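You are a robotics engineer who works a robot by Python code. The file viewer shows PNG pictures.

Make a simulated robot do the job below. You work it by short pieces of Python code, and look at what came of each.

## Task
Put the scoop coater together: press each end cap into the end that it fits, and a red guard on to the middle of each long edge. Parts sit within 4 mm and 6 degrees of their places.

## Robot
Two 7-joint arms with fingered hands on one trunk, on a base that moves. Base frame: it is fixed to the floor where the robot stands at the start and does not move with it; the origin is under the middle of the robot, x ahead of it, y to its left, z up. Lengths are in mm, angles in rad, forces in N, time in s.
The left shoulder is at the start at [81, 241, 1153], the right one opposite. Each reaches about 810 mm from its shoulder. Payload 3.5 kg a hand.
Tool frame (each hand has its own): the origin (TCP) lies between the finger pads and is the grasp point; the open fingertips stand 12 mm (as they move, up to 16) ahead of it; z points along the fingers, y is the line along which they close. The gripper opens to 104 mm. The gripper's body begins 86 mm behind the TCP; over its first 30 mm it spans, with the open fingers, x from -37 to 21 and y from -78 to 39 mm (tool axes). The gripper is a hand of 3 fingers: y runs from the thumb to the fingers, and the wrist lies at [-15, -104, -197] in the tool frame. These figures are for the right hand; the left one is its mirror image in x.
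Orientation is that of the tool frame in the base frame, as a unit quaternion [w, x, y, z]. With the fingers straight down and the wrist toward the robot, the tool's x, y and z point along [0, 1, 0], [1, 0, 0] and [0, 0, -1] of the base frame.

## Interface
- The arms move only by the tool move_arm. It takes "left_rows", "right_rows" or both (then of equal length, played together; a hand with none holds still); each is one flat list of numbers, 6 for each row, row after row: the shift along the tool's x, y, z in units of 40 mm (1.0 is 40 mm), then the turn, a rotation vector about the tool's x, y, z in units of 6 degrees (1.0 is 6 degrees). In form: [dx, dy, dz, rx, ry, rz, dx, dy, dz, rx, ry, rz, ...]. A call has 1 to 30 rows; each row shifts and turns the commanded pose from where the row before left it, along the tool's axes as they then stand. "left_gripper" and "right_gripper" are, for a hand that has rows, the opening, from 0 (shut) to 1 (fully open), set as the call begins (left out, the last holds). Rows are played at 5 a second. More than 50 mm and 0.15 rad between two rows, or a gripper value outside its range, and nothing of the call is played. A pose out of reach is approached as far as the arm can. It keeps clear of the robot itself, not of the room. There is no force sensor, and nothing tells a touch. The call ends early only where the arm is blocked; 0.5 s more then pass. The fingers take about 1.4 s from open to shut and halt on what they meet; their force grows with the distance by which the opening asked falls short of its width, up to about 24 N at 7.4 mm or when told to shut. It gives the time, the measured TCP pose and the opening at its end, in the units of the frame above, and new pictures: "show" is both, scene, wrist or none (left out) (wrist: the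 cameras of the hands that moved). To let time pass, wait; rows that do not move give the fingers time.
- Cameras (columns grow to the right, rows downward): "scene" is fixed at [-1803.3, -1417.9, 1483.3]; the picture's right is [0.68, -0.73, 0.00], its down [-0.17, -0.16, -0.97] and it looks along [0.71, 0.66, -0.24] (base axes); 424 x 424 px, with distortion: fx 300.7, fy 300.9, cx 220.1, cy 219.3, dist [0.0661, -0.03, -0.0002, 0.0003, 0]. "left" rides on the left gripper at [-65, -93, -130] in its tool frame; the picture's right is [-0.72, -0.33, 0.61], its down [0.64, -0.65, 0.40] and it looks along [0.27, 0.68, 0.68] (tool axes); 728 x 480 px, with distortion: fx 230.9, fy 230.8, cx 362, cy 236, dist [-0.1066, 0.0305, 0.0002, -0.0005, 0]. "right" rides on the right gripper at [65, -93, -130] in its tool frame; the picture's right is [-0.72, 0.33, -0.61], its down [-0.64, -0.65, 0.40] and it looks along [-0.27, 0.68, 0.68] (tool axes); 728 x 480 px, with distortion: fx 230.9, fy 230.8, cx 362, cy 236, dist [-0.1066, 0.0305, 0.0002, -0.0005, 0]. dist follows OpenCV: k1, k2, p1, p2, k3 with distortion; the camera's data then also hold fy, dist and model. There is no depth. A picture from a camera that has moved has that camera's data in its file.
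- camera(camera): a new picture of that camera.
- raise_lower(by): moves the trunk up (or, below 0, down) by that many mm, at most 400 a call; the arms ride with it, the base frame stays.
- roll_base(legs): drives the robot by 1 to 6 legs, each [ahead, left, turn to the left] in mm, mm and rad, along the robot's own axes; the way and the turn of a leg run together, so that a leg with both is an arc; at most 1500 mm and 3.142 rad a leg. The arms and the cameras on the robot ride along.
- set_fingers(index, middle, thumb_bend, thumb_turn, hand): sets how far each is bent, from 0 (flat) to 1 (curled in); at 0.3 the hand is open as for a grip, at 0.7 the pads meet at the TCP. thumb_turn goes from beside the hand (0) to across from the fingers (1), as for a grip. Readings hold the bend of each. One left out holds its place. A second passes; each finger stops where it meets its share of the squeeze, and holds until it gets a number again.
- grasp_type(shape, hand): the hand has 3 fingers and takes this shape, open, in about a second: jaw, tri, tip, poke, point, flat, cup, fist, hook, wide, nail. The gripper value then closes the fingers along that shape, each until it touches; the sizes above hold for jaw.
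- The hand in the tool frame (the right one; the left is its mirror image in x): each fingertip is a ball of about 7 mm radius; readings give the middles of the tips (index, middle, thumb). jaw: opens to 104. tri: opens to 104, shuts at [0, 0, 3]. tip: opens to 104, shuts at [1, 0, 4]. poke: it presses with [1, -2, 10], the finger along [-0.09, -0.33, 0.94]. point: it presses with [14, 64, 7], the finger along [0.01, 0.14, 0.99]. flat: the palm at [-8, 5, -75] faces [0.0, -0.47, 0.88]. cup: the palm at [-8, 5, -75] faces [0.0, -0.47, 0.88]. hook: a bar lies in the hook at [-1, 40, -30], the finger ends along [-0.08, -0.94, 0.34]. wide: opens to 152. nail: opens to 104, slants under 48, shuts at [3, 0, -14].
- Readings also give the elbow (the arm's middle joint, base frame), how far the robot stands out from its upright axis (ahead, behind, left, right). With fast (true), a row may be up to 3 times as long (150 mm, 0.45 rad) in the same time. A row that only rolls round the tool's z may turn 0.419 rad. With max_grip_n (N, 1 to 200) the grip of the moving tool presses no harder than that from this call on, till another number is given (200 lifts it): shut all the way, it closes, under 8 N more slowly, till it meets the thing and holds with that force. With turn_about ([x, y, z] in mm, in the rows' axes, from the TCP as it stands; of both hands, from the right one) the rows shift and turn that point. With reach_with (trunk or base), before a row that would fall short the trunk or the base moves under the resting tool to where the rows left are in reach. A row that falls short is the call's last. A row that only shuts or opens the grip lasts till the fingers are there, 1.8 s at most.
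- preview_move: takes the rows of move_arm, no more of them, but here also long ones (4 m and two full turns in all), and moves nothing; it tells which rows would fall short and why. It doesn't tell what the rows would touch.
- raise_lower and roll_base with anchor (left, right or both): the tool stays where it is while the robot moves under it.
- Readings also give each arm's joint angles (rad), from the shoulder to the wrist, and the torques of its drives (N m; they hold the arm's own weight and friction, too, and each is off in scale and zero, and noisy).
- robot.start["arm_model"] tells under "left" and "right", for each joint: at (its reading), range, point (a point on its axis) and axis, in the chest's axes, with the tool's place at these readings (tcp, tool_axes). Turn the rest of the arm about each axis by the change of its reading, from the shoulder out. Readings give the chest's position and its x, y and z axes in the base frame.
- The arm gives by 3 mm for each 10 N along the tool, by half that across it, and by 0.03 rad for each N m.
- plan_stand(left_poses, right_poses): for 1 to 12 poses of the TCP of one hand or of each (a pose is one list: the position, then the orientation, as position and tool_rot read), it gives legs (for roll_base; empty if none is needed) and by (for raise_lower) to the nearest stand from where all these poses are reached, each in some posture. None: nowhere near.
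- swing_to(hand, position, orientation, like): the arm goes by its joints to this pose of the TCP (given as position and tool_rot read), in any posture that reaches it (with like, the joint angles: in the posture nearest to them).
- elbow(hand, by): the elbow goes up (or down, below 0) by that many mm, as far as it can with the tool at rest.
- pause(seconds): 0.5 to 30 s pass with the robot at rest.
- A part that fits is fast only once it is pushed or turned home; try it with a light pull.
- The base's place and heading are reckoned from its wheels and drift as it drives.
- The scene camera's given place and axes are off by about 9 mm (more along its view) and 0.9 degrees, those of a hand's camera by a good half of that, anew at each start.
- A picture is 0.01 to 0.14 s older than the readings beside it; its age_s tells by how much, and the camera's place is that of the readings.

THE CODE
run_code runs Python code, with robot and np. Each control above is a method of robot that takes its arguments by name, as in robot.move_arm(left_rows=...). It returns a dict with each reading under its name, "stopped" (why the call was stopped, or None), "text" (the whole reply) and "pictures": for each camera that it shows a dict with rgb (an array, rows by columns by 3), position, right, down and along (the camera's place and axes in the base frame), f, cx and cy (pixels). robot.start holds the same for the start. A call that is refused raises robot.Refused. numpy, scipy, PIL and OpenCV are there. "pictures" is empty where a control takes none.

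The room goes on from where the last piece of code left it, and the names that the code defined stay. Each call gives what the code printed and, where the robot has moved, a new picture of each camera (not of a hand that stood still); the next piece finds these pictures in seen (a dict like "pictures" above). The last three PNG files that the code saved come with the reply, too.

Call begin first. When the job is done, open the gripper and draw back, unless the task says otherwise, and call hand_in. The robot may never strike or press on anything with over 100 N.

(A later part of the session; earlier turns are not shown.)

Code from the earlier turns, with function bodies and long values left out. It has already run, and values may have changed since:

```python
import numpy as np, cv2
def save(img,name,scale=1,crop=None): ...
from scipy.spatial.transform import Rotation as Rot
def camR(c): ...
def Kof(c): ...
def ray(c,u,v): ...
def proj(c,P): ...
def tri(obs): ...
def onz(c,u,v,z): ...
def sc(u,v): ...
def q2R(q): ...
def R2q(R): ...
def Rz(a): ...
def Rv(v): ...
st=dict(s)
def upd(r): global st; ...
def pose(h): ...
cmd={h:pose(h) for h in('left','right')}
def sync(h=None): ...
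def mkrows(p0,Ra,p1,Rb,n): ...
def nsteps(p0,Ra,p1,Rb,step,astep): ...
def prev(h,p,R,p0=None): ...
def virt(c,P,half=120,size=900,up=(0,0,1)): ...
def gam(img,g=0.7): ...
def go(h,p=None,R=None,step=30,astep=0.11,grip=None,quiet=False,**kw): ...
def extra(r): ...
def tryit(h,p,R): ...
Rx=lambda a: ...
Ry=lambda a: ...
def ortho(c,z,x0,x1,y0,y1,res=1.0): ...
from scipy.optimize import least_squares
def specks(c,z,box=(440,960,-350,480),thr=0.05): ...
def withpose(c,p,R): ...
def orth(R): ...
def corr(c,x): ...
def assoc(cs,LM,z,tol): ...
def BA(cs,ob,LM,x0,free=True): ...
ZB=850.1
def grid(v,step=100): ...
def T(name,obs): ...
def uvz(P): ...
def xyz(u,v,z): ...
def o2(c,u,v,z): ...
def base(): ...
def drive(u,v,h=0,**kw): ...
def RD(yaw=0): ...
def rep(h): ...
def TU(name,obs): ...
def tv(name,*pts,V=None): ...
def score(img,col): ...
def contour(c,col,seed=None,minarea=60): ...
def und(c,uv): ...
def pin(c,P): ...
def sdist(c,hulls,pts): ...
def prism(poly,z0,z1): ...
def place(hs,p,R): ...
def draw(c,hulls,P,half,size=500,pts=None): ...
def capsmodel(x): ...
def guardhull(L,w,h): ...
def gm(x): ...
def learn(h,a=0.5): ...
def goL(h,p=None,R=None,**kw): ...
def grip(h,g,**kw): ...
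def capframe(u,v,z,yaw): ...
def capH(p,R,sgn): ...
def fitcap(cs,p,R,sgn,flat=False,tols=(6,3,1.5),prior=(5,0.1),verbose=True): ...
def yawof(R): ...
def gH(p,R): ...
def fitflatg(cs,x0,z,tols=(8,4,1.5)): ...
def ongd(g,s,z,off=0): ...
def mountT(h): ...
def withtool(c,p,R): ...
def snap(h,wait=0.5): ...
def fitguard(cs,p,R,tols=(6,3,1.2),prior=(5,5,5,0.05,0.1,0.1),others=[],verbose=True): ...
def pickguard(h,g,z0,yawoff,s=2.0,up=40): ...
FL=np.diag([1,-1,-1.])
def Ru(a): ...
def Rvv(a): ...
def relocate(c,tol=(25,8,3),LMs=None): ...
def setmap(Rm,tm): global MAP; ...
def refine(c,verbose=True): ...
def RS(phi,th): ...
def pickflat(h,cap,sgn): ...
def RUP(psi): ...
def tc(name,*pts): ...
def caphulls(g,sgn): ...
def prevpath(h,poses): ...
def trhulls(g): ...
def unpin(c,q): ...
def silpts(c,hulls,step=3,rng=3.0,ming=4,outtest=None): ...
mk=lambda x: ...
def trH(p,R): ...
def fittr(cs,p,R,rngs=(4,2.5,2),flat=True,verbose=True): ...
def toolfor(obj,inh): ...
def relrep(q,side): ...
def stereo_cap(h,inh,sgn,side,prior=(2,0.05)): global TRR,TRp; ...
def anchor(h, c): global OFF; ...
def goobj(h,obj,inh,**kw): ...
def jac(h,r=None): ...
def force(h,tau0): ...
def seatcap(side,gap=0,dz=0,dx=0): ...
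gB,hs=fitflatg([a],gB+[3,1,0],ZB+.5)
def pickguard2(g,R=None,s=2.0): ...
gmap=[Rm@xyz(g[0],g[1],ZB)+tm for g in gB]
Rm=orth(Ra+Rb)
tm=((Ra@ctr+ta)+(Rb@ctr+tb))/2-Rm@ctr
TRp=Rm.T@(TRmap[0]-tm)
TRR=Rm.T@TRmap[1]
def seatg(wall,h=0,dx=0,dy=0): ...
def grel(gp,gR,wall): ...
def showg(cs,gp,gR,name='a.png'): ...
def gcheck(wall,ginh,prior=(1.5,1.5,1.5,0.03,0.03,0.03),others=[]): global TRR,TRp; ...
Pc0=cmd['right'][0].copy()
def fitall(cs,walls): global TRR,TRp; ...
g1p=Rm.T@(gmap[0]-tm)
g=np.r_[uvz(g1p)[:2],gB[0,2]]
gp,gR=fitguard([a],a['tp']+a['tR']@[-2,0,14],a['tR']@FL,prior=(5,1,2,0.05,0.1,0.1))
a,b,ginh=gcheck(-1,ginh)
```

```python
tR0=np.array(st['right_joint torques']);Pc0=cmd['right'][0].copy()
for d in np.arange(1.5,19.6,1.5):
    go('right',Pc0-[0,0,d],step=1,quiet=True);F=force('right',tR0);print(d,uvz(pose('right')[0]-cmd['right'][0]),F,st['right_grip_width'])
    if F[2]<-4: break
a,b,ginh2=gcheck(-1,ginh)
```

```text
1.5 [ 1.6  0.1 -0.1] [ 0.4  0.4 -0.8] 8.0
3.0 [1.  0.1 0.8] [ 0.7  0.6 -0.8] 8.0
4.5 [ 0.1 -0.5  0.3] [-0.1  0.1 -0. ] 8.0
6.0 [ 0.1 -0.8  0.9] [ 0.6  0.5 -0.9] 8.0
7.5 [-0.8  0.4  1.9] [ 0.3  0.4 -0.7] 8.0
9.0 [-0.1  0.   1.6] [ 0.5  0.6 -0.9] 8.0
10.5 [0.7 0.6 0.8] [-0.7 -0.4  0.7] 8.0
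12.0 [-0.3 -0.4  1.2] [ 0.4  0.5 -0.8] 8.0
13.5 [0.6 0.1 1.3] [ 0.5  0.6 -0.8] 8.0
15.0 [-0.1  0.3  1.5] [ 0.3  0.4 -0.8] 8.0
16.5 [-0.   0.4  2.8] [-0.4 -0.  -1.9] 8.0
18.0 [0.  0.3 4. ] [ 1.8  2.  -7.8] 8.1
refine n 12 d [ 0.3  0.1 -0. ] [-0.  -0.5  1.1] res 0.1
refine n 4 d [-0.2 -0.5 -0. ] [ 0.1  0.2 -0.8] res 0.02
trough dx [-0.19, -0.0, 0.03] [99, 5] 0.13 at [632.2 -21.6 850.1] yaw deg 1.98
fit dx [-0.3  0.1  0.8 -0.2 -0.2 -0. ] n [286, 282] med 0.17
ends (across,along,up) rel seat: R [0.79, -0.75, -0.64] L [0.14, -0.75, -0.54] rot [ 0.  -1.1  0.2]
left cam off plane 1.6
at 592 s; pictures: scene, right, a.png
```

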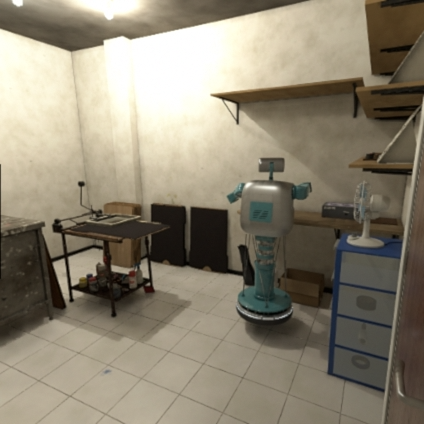

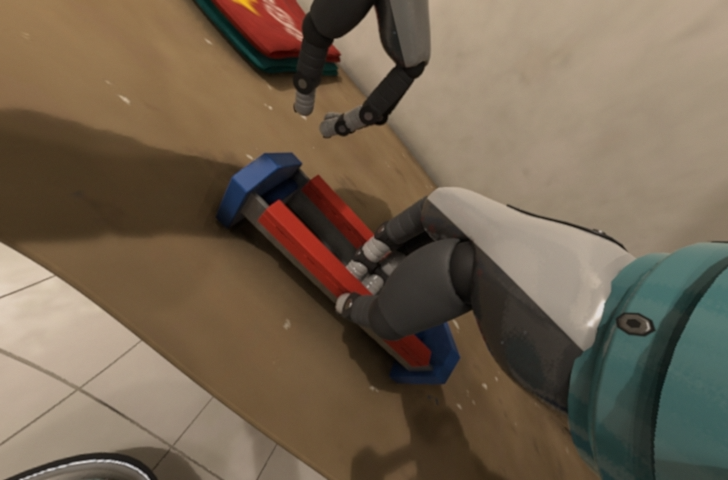

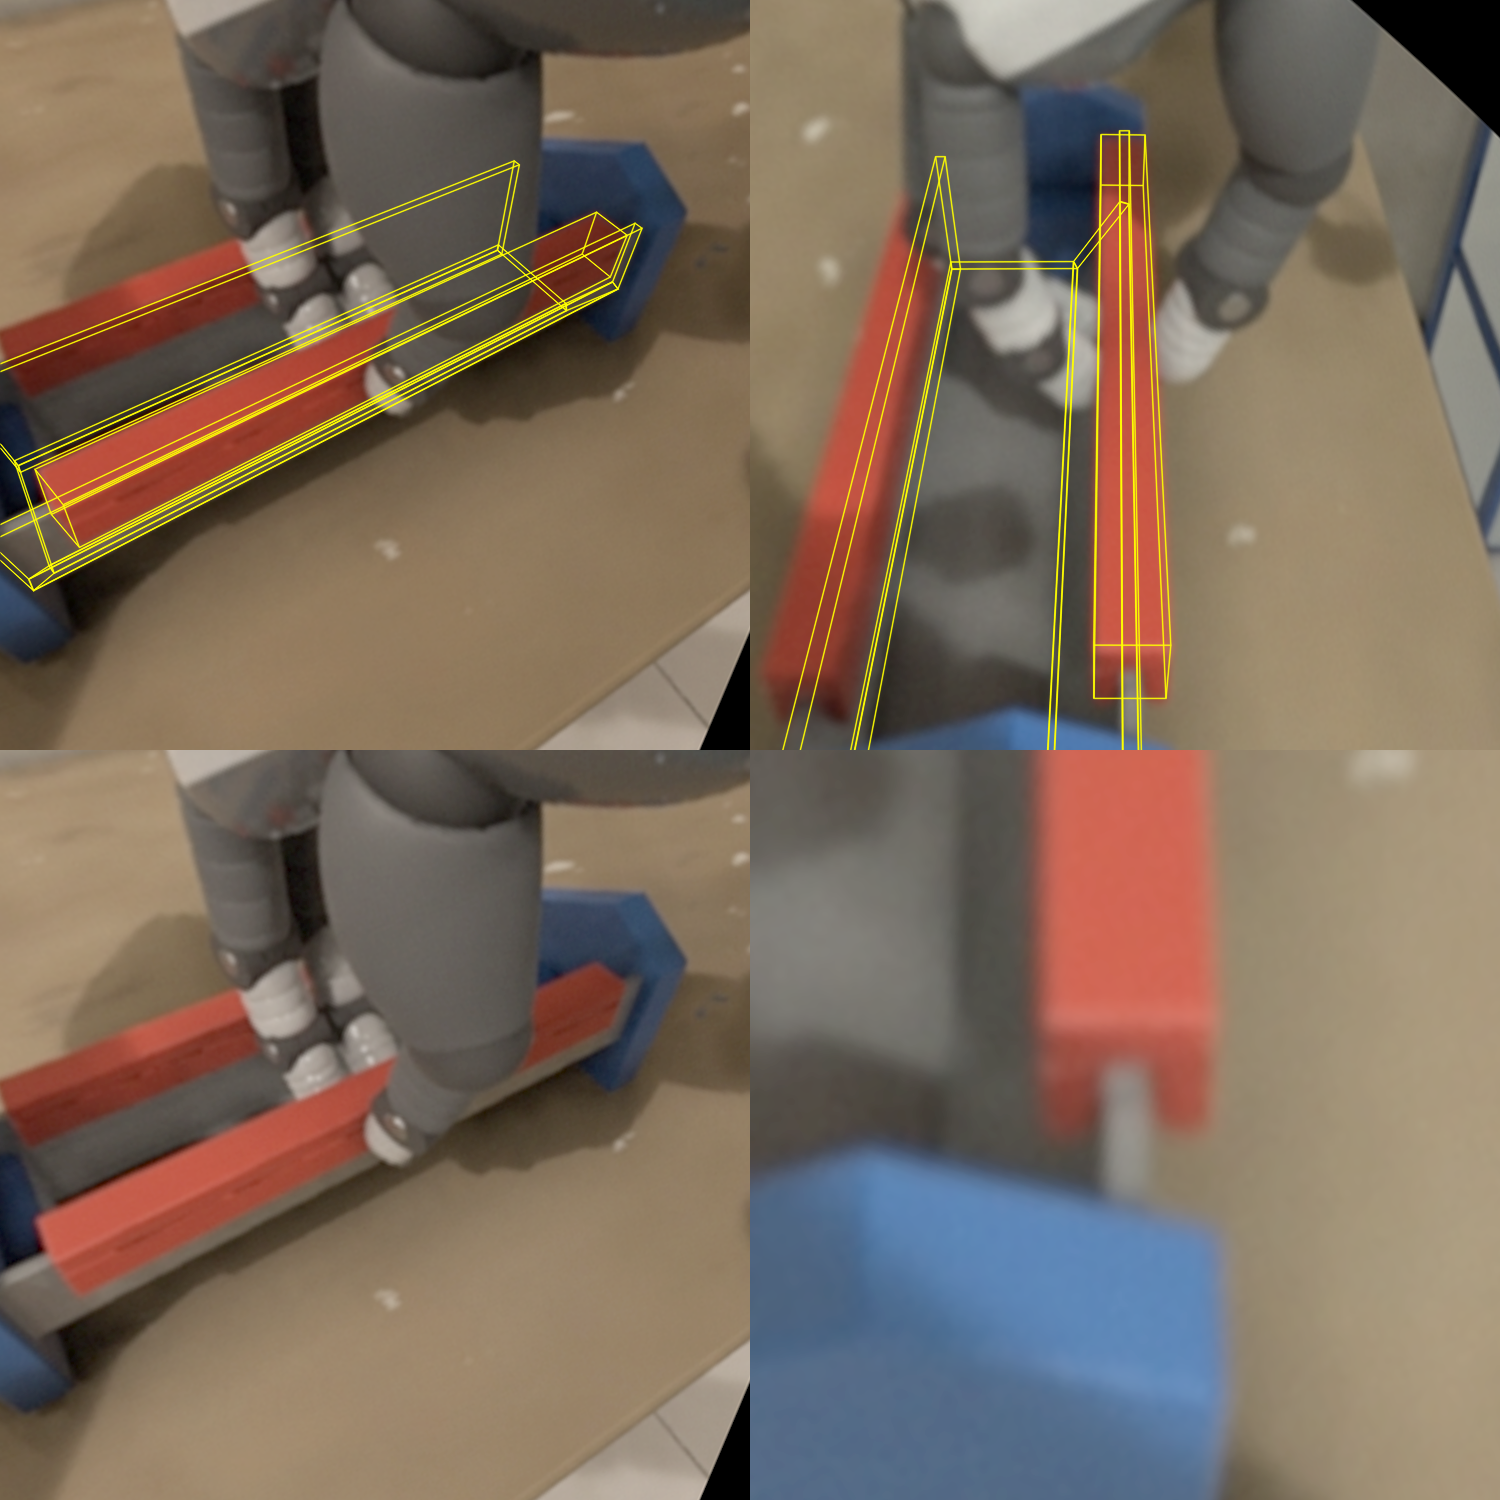

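```python
for d in np.arange(19.5,29,1.5):
    go('right',Pc0-[0,0,d],step=1,quiet=True);F=force('right',tR0);print(d,uvz(pose('right')[0]-cmd['right'][0]),F,st['right_grip_width'])
    if F[2]<-14.5: break
b_press=refine(snap('left'))
for d in(18,15,13,11,9.5):
    go('right',Pc0-[0,0,d],step=1.5,quiet=True);F=force('right',tR0);print(d,uvz(pose('right')[0]-cmd['right'][0]),F,st['right_grip_width'])
b_pull=refine(snap('left'))
E=seatg(-1)[0]+TRR@[0,85,5]
save(np.hstack([grid(virt(k,E,35,700)) for k in(b_press,b_pull)]),'a.png')
go('right',Pc0-[0,0,15.5],step=1);print(force('right',tR0))
```

```text
19.5 [0.4 0.  4.9] [ 1.5  1.9 -9.1] 8.1
21.0 [0.4 0.  6.1] [  1.9   2.2 -11.1] 8.4
22.5 [ 0.2 -0.2  6.7] [  1.8   2.5 -12. ] 8.3
24.0 [ 0.5 -0.1  8.1] [  3.1   2.3 -14.8] 8.4
refine n 5 d [-1.2 -0.6  0.1] [0.2 0.5 0. ] res 0.05
18 [-0.3 -0.8  4.1] [-0.4  0.7 -4.4] 8.2
15 [-0.4 -1.   1.6] [-0.9 -0.1 -0.5] 8.1
13 [-0.   0.5  0.6] [-1.1 -0.4  2.4] 8.1
11 [-0.9 -0.1  0.4] [-1.2 -0.5  3.1] 8.0
9.5 [-0.2 -0.8  0.2] [-0.9 -0.5  2.9] 7.7
refine n 4 d [-0.3 -0.6 -0.3] [ 0.3  0.5 -0.1] res 0.04
right uvz [605.6 -19.  906.5] err [0.6 0.8 2.7] ang [ 0.3 -0.2 -0.4] w 7.8 elb [ 515. -322. 1158.] q [1.78, 0.01, -1.76, 1.75, -2.25, 1.45, -1.44]
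[ 1.9  0.2 -1.5]
at 600 s; pictures: scene, a.png
```

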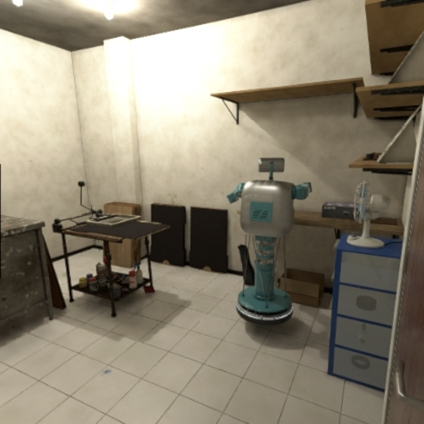

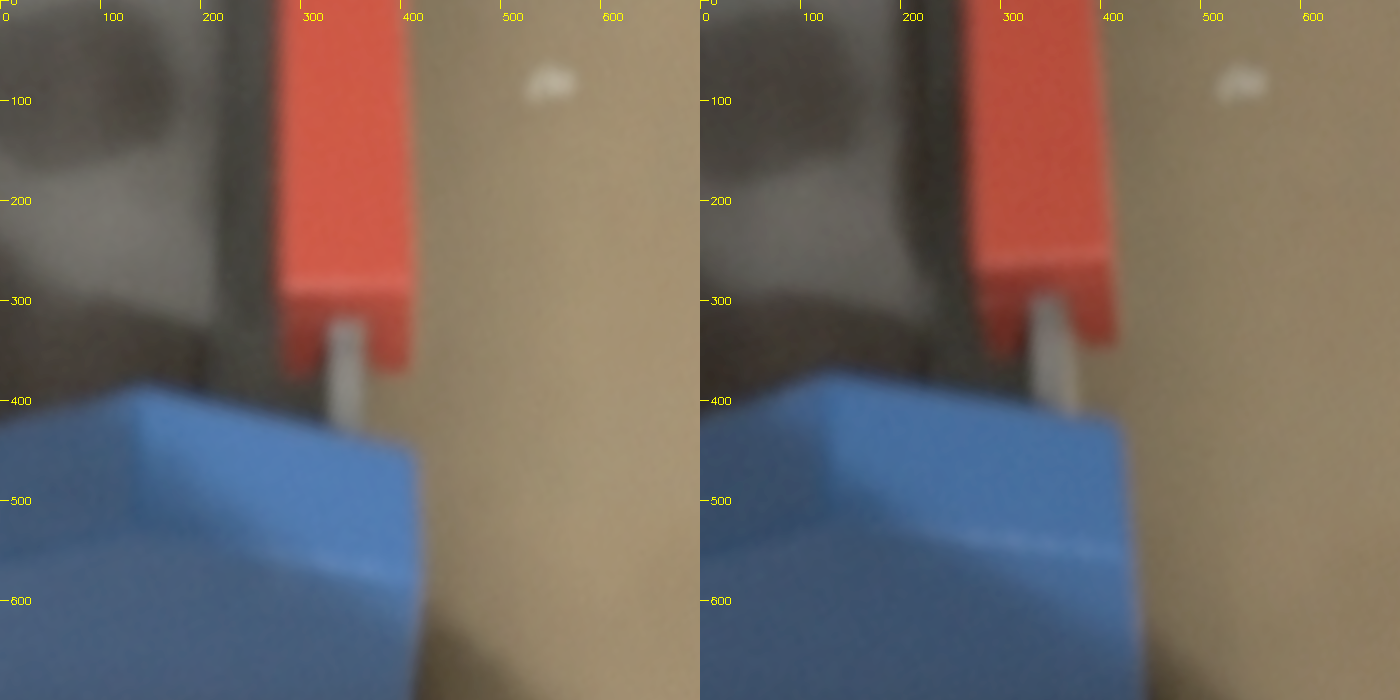

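```python
grip('right',0.25,max_grip_n=200)
go('right',cmd['right'][0]+[0,0,30],step=6)
goL('right',cmd['right'][0]+[0,0,55],step=15)
goL('left',cmd['left'][0]+xyz(0,20,60),step=15)
goL('left',xyz(680,260,1030),RD(-0.3),grip=1.0)
goL('right',TRp+TRR@[95,-65,125],RD(0),step=20)
aM=refine(snap('right'))
goL('right',TRp+TRR@[95,-150,125],RD(0),step=20)
aR=refine(snap('right'));b=refine(snap('left',0))
o=fitall([aM,aR,b],[1,-1])
for side in(-1,1): relrep(fitcap([aM,aR,b],*seatcap(side),-side,prior=(2,0.04)),side)
v=virt(aM,TRp+TRR@[0,0,45],140,1400,up=TRR[:,0])
save(gam(v['rgb'],.65)[400:1000],'a.png')
```

```text
right grip 26.4 [[5.7, 19.6, 3.7], [-10.8, 19.5, 3.8], [0.6, -20.6, 2.4]] []
right uvz [604.4 -19.1 936.2] err [-0.6  0.6  2.4] ang [ 0.1 -0.1 -0.5] w 26.4 elb [ 512. -322. 1175.] q [1.83, 0.02, -1.72, 1.76, -2.18, 1.48, -1.47]
right uvz [604.6 -20.  990.5] err [-0.4 -0.3  1.7] ang [ 0.1 -0.1 -0.5] w 26.5 elb [ 511. -326. 1203.] q [1.92, 0.04, -1.62, 1.76, -2.08, 1.53, -1.53]
left uvz [691.6 122.4 984.6] err [ 1.2 -0.4 -1. ] ang [-0.   0.  -0.2] w 9.1 elb [ 429.  334. 1067.] q [1.28, 0.77, -0.74, 1.54, 1.53, -1.48, -0.52]
left uvz [ 679.9  260.9 1029.6] err [-0.1  0.9 -0.4] ang [-0.2 -0.1  0.1] w 96.4 elb [ 353.  400. 1099.] q [1.22, 1.12, -0.62, 1.77, 1.3, -1.43, 0.19]
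right uvz [730.5 -83.2 974.8] err [ 1.1  0.1 -0.3] ang [ 0.2 -0.  -0. ] w 26.5 elb [ 512. -356. 1183.] q [1.86, 0.13, -1.66, 1.4, -2.07, 1.34, -1.79]
refine n 15 d [-0.5  0.5 -0.3] [1.  0.3 0.7] res 0.09
right uvz [ 732.  -167.6  973.6] err [-0.4  0.6 -1.5] ang [ 0.3 -0.   0.1] w 26.5 elb [ 501. -432. 1184.] q [1.87, 0.39, -1.67, 1.6, -2.08, 1.3, -1.84]
refine n 19 d [-0.5  1.6 -0.1] [ 0.9  0.1 -1.2] res 0.08
refine n 14 d [-0.1 -0.8 -0.1] [-1.1  0.4 -0.1] res 0.05
trough dx [0.6, -0.0, -0.2] [0, 5, 4] 0.13 at [632.8 -21.6 850.1] yaw deg 1.87
caps say dx [0.0, 0.06, -0.15] [190, 256, 319]
fit dx [ 0.2 -0.2 -0.4 -1.4  0.4 -0.1] n [489, 404, 325] med 0.18
ends (across,along,up) rel seat: R [0.2, 0.17, -0.03] L [0.39, 0.17, -0.75] rot [-0.2 -0.8 -0.1]
fit dx [ 0.5 -0.2 -0.1 -0.  -0.8  0.1] n [345, 193, 172] med 0.09
ends (across,along,up) rel seat: R [0.23, 0.55, -0.77] L [0.1, 0.55, 0.59] rot [ 0.5 -0.   0. ]
fit dx [-0.4 -0.   0.4 -0.5  2.  -0.4] n [142, 263, 89] med 0.24
plug offset in trough frame (across,along,up) [-0.5  0.1  0.5] rot deg [ 0.1  1.2 -0.2]
fit dx [ 0.   0.1  0.4  0.8 -0.4 -0.5] n [51, 0, 232] med 0.16
plug offset in trough frame (across,along,up) [0.1 0.2 0.3] rot deg [ 0.4 -0.4 -0.3]
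at 614 s; pictures: scene, right, left, a.png
```

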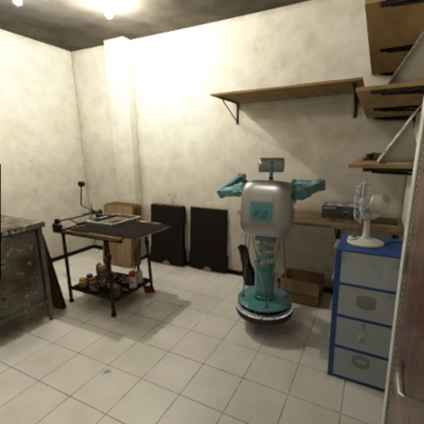

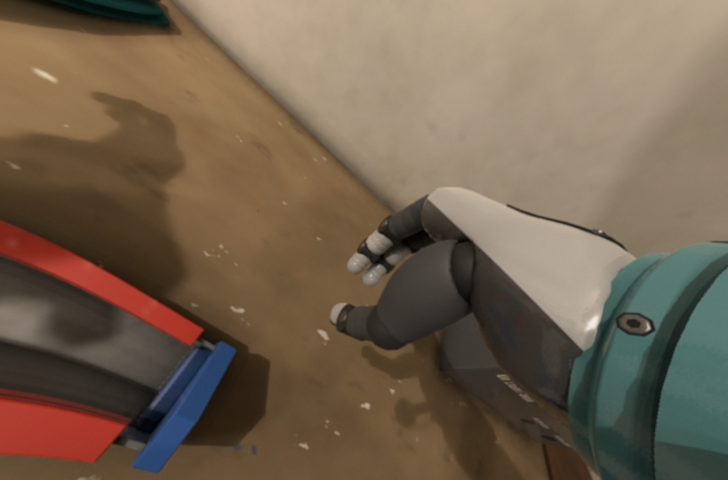

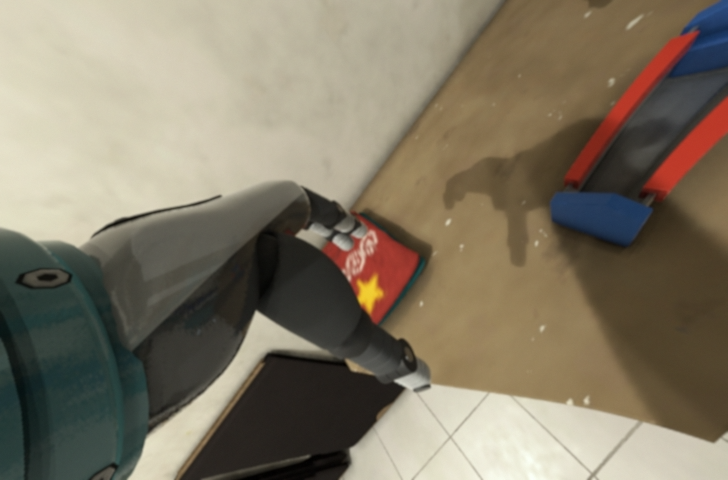

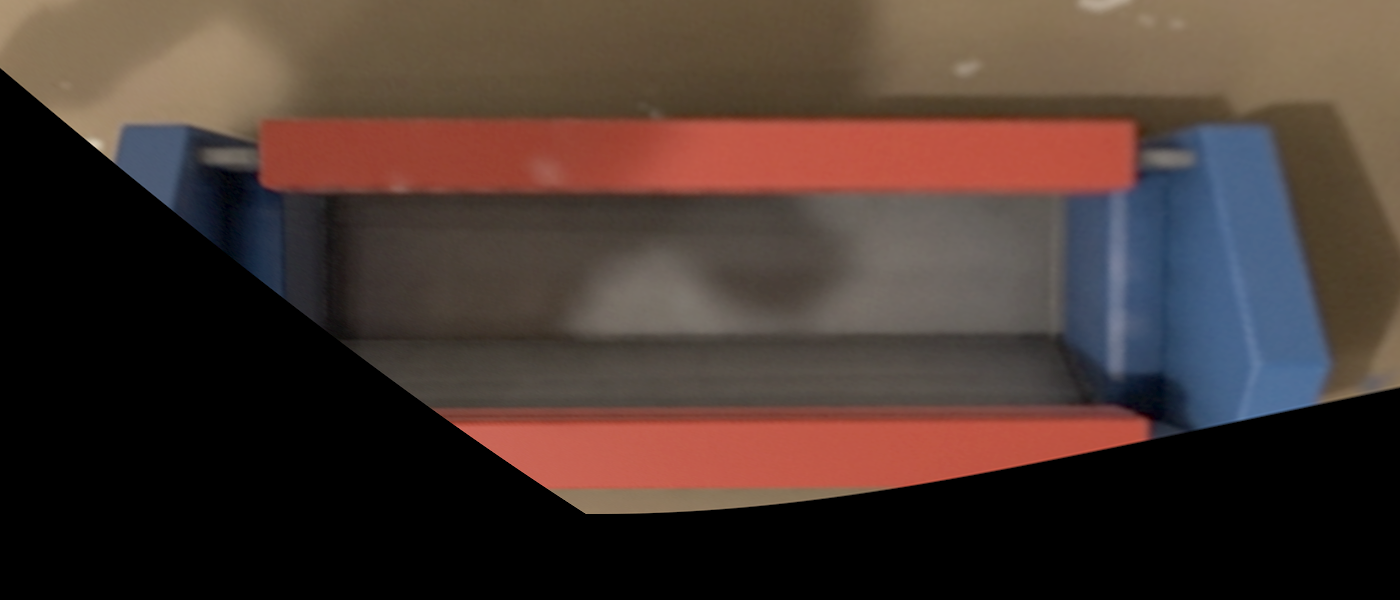

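```python
goL('right',TRp+TRR@[20,-65,150],RD(0),step=20,grip=1.0)
a=refine(snap('right'))
save(gam(virt(a,TRp+TRR@[0,0,40],145,1300)['rgb'],.7)[350:950],'a.png')
goL('right',xyz(600,-300,1090),RD(0),step=25)
goL('left',xyz(620,230,1090),RD(0),step=25)
upd(robot.pause(seconds=1));print(st['left_grip_width'],st['right_grip_width'])
```

```text
right uvz [ 654.9  -86.  1000.7] err [ 0.1 -0.1  0.6] ang [ 0.   0.2 -0. ] w 100.2 elb [ 510. -376. 1205.] q [1.92, 0.21, -1.61, 1.74, -2.05, 1.52, -1.59]
refine n 17 d [ 0.5  0.6 -0.1] [ 0.1 -1.   0.6] res 0.05
right uvz [ 599.6 -299.6 1091.5] err [-0.4  0.4  1.5] ang [0.1 0.2 0.1] w 100.8 elb [ 401. -571. 1221.] q [2.07, 0.94, -1.43, 2.19, -1.78, 1.59, -1.9]
left uvz [ 617.8  229.6 1089.9] err [-2.2 -0.4 -0.1] ang [-0.2 -0.1  0.2] w 96.4 elb [ 351.  407. 1121.] q [1.37, 1.15, -0.61, 2.08, 1.24, -1.72, 0.72]
96.4 100.8
at 626 s; pictures: scene, right, left, a.png
```

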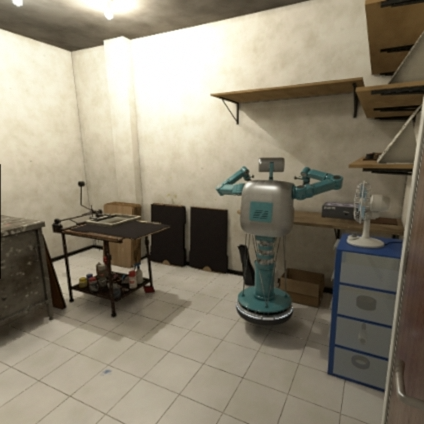

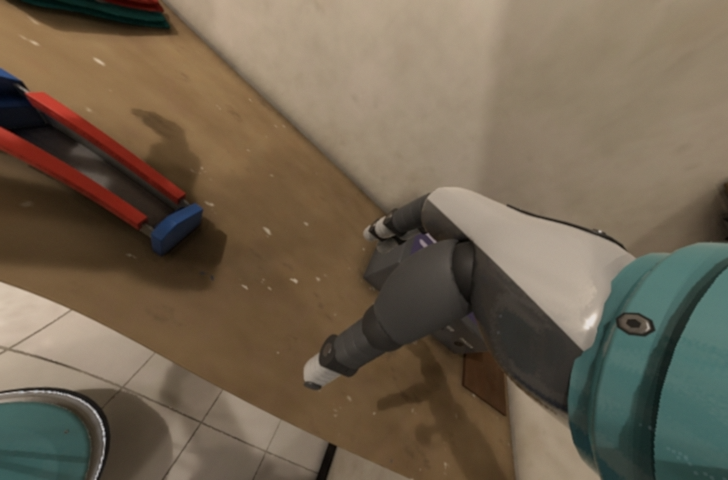

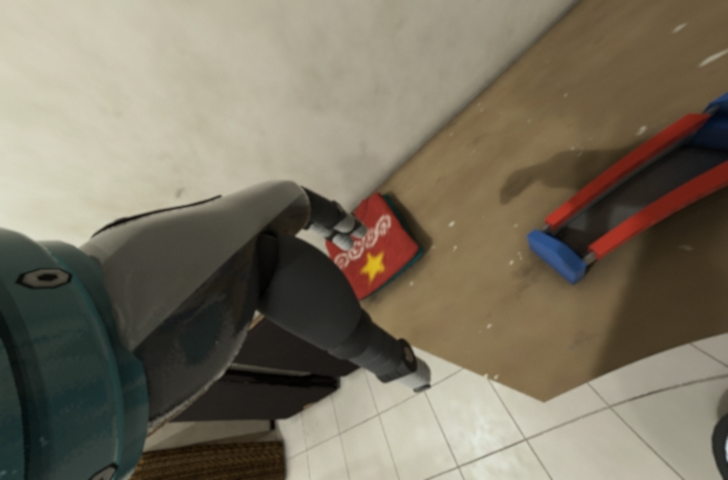

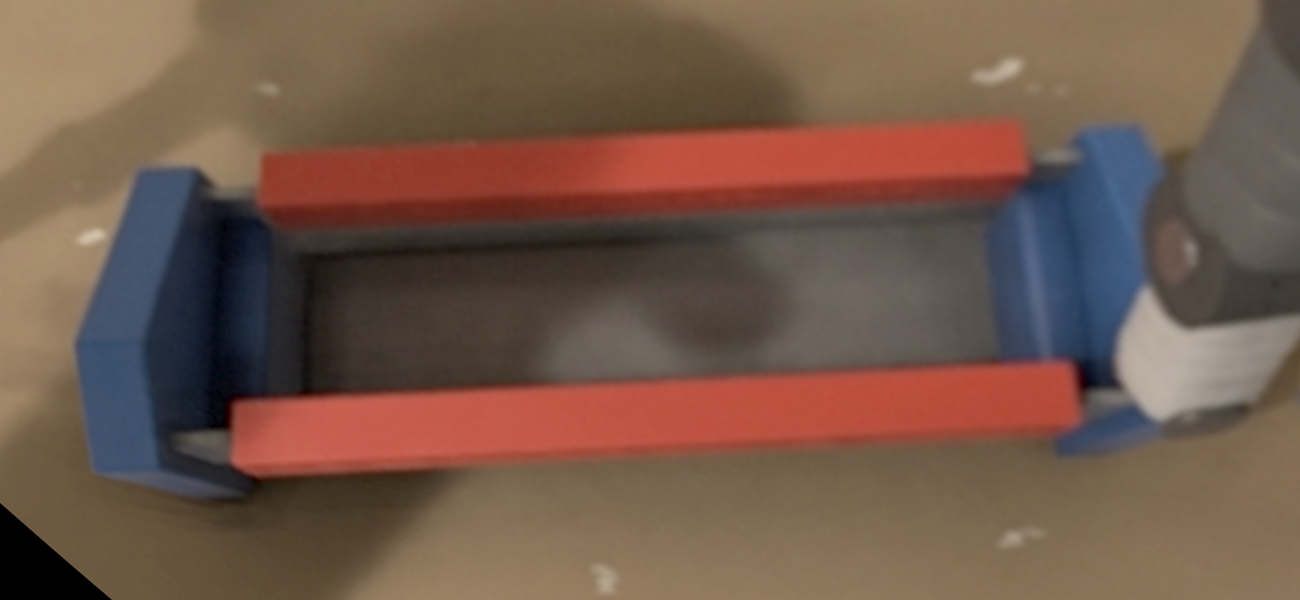

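Request:
hand_in()

```text
Handed in.
```

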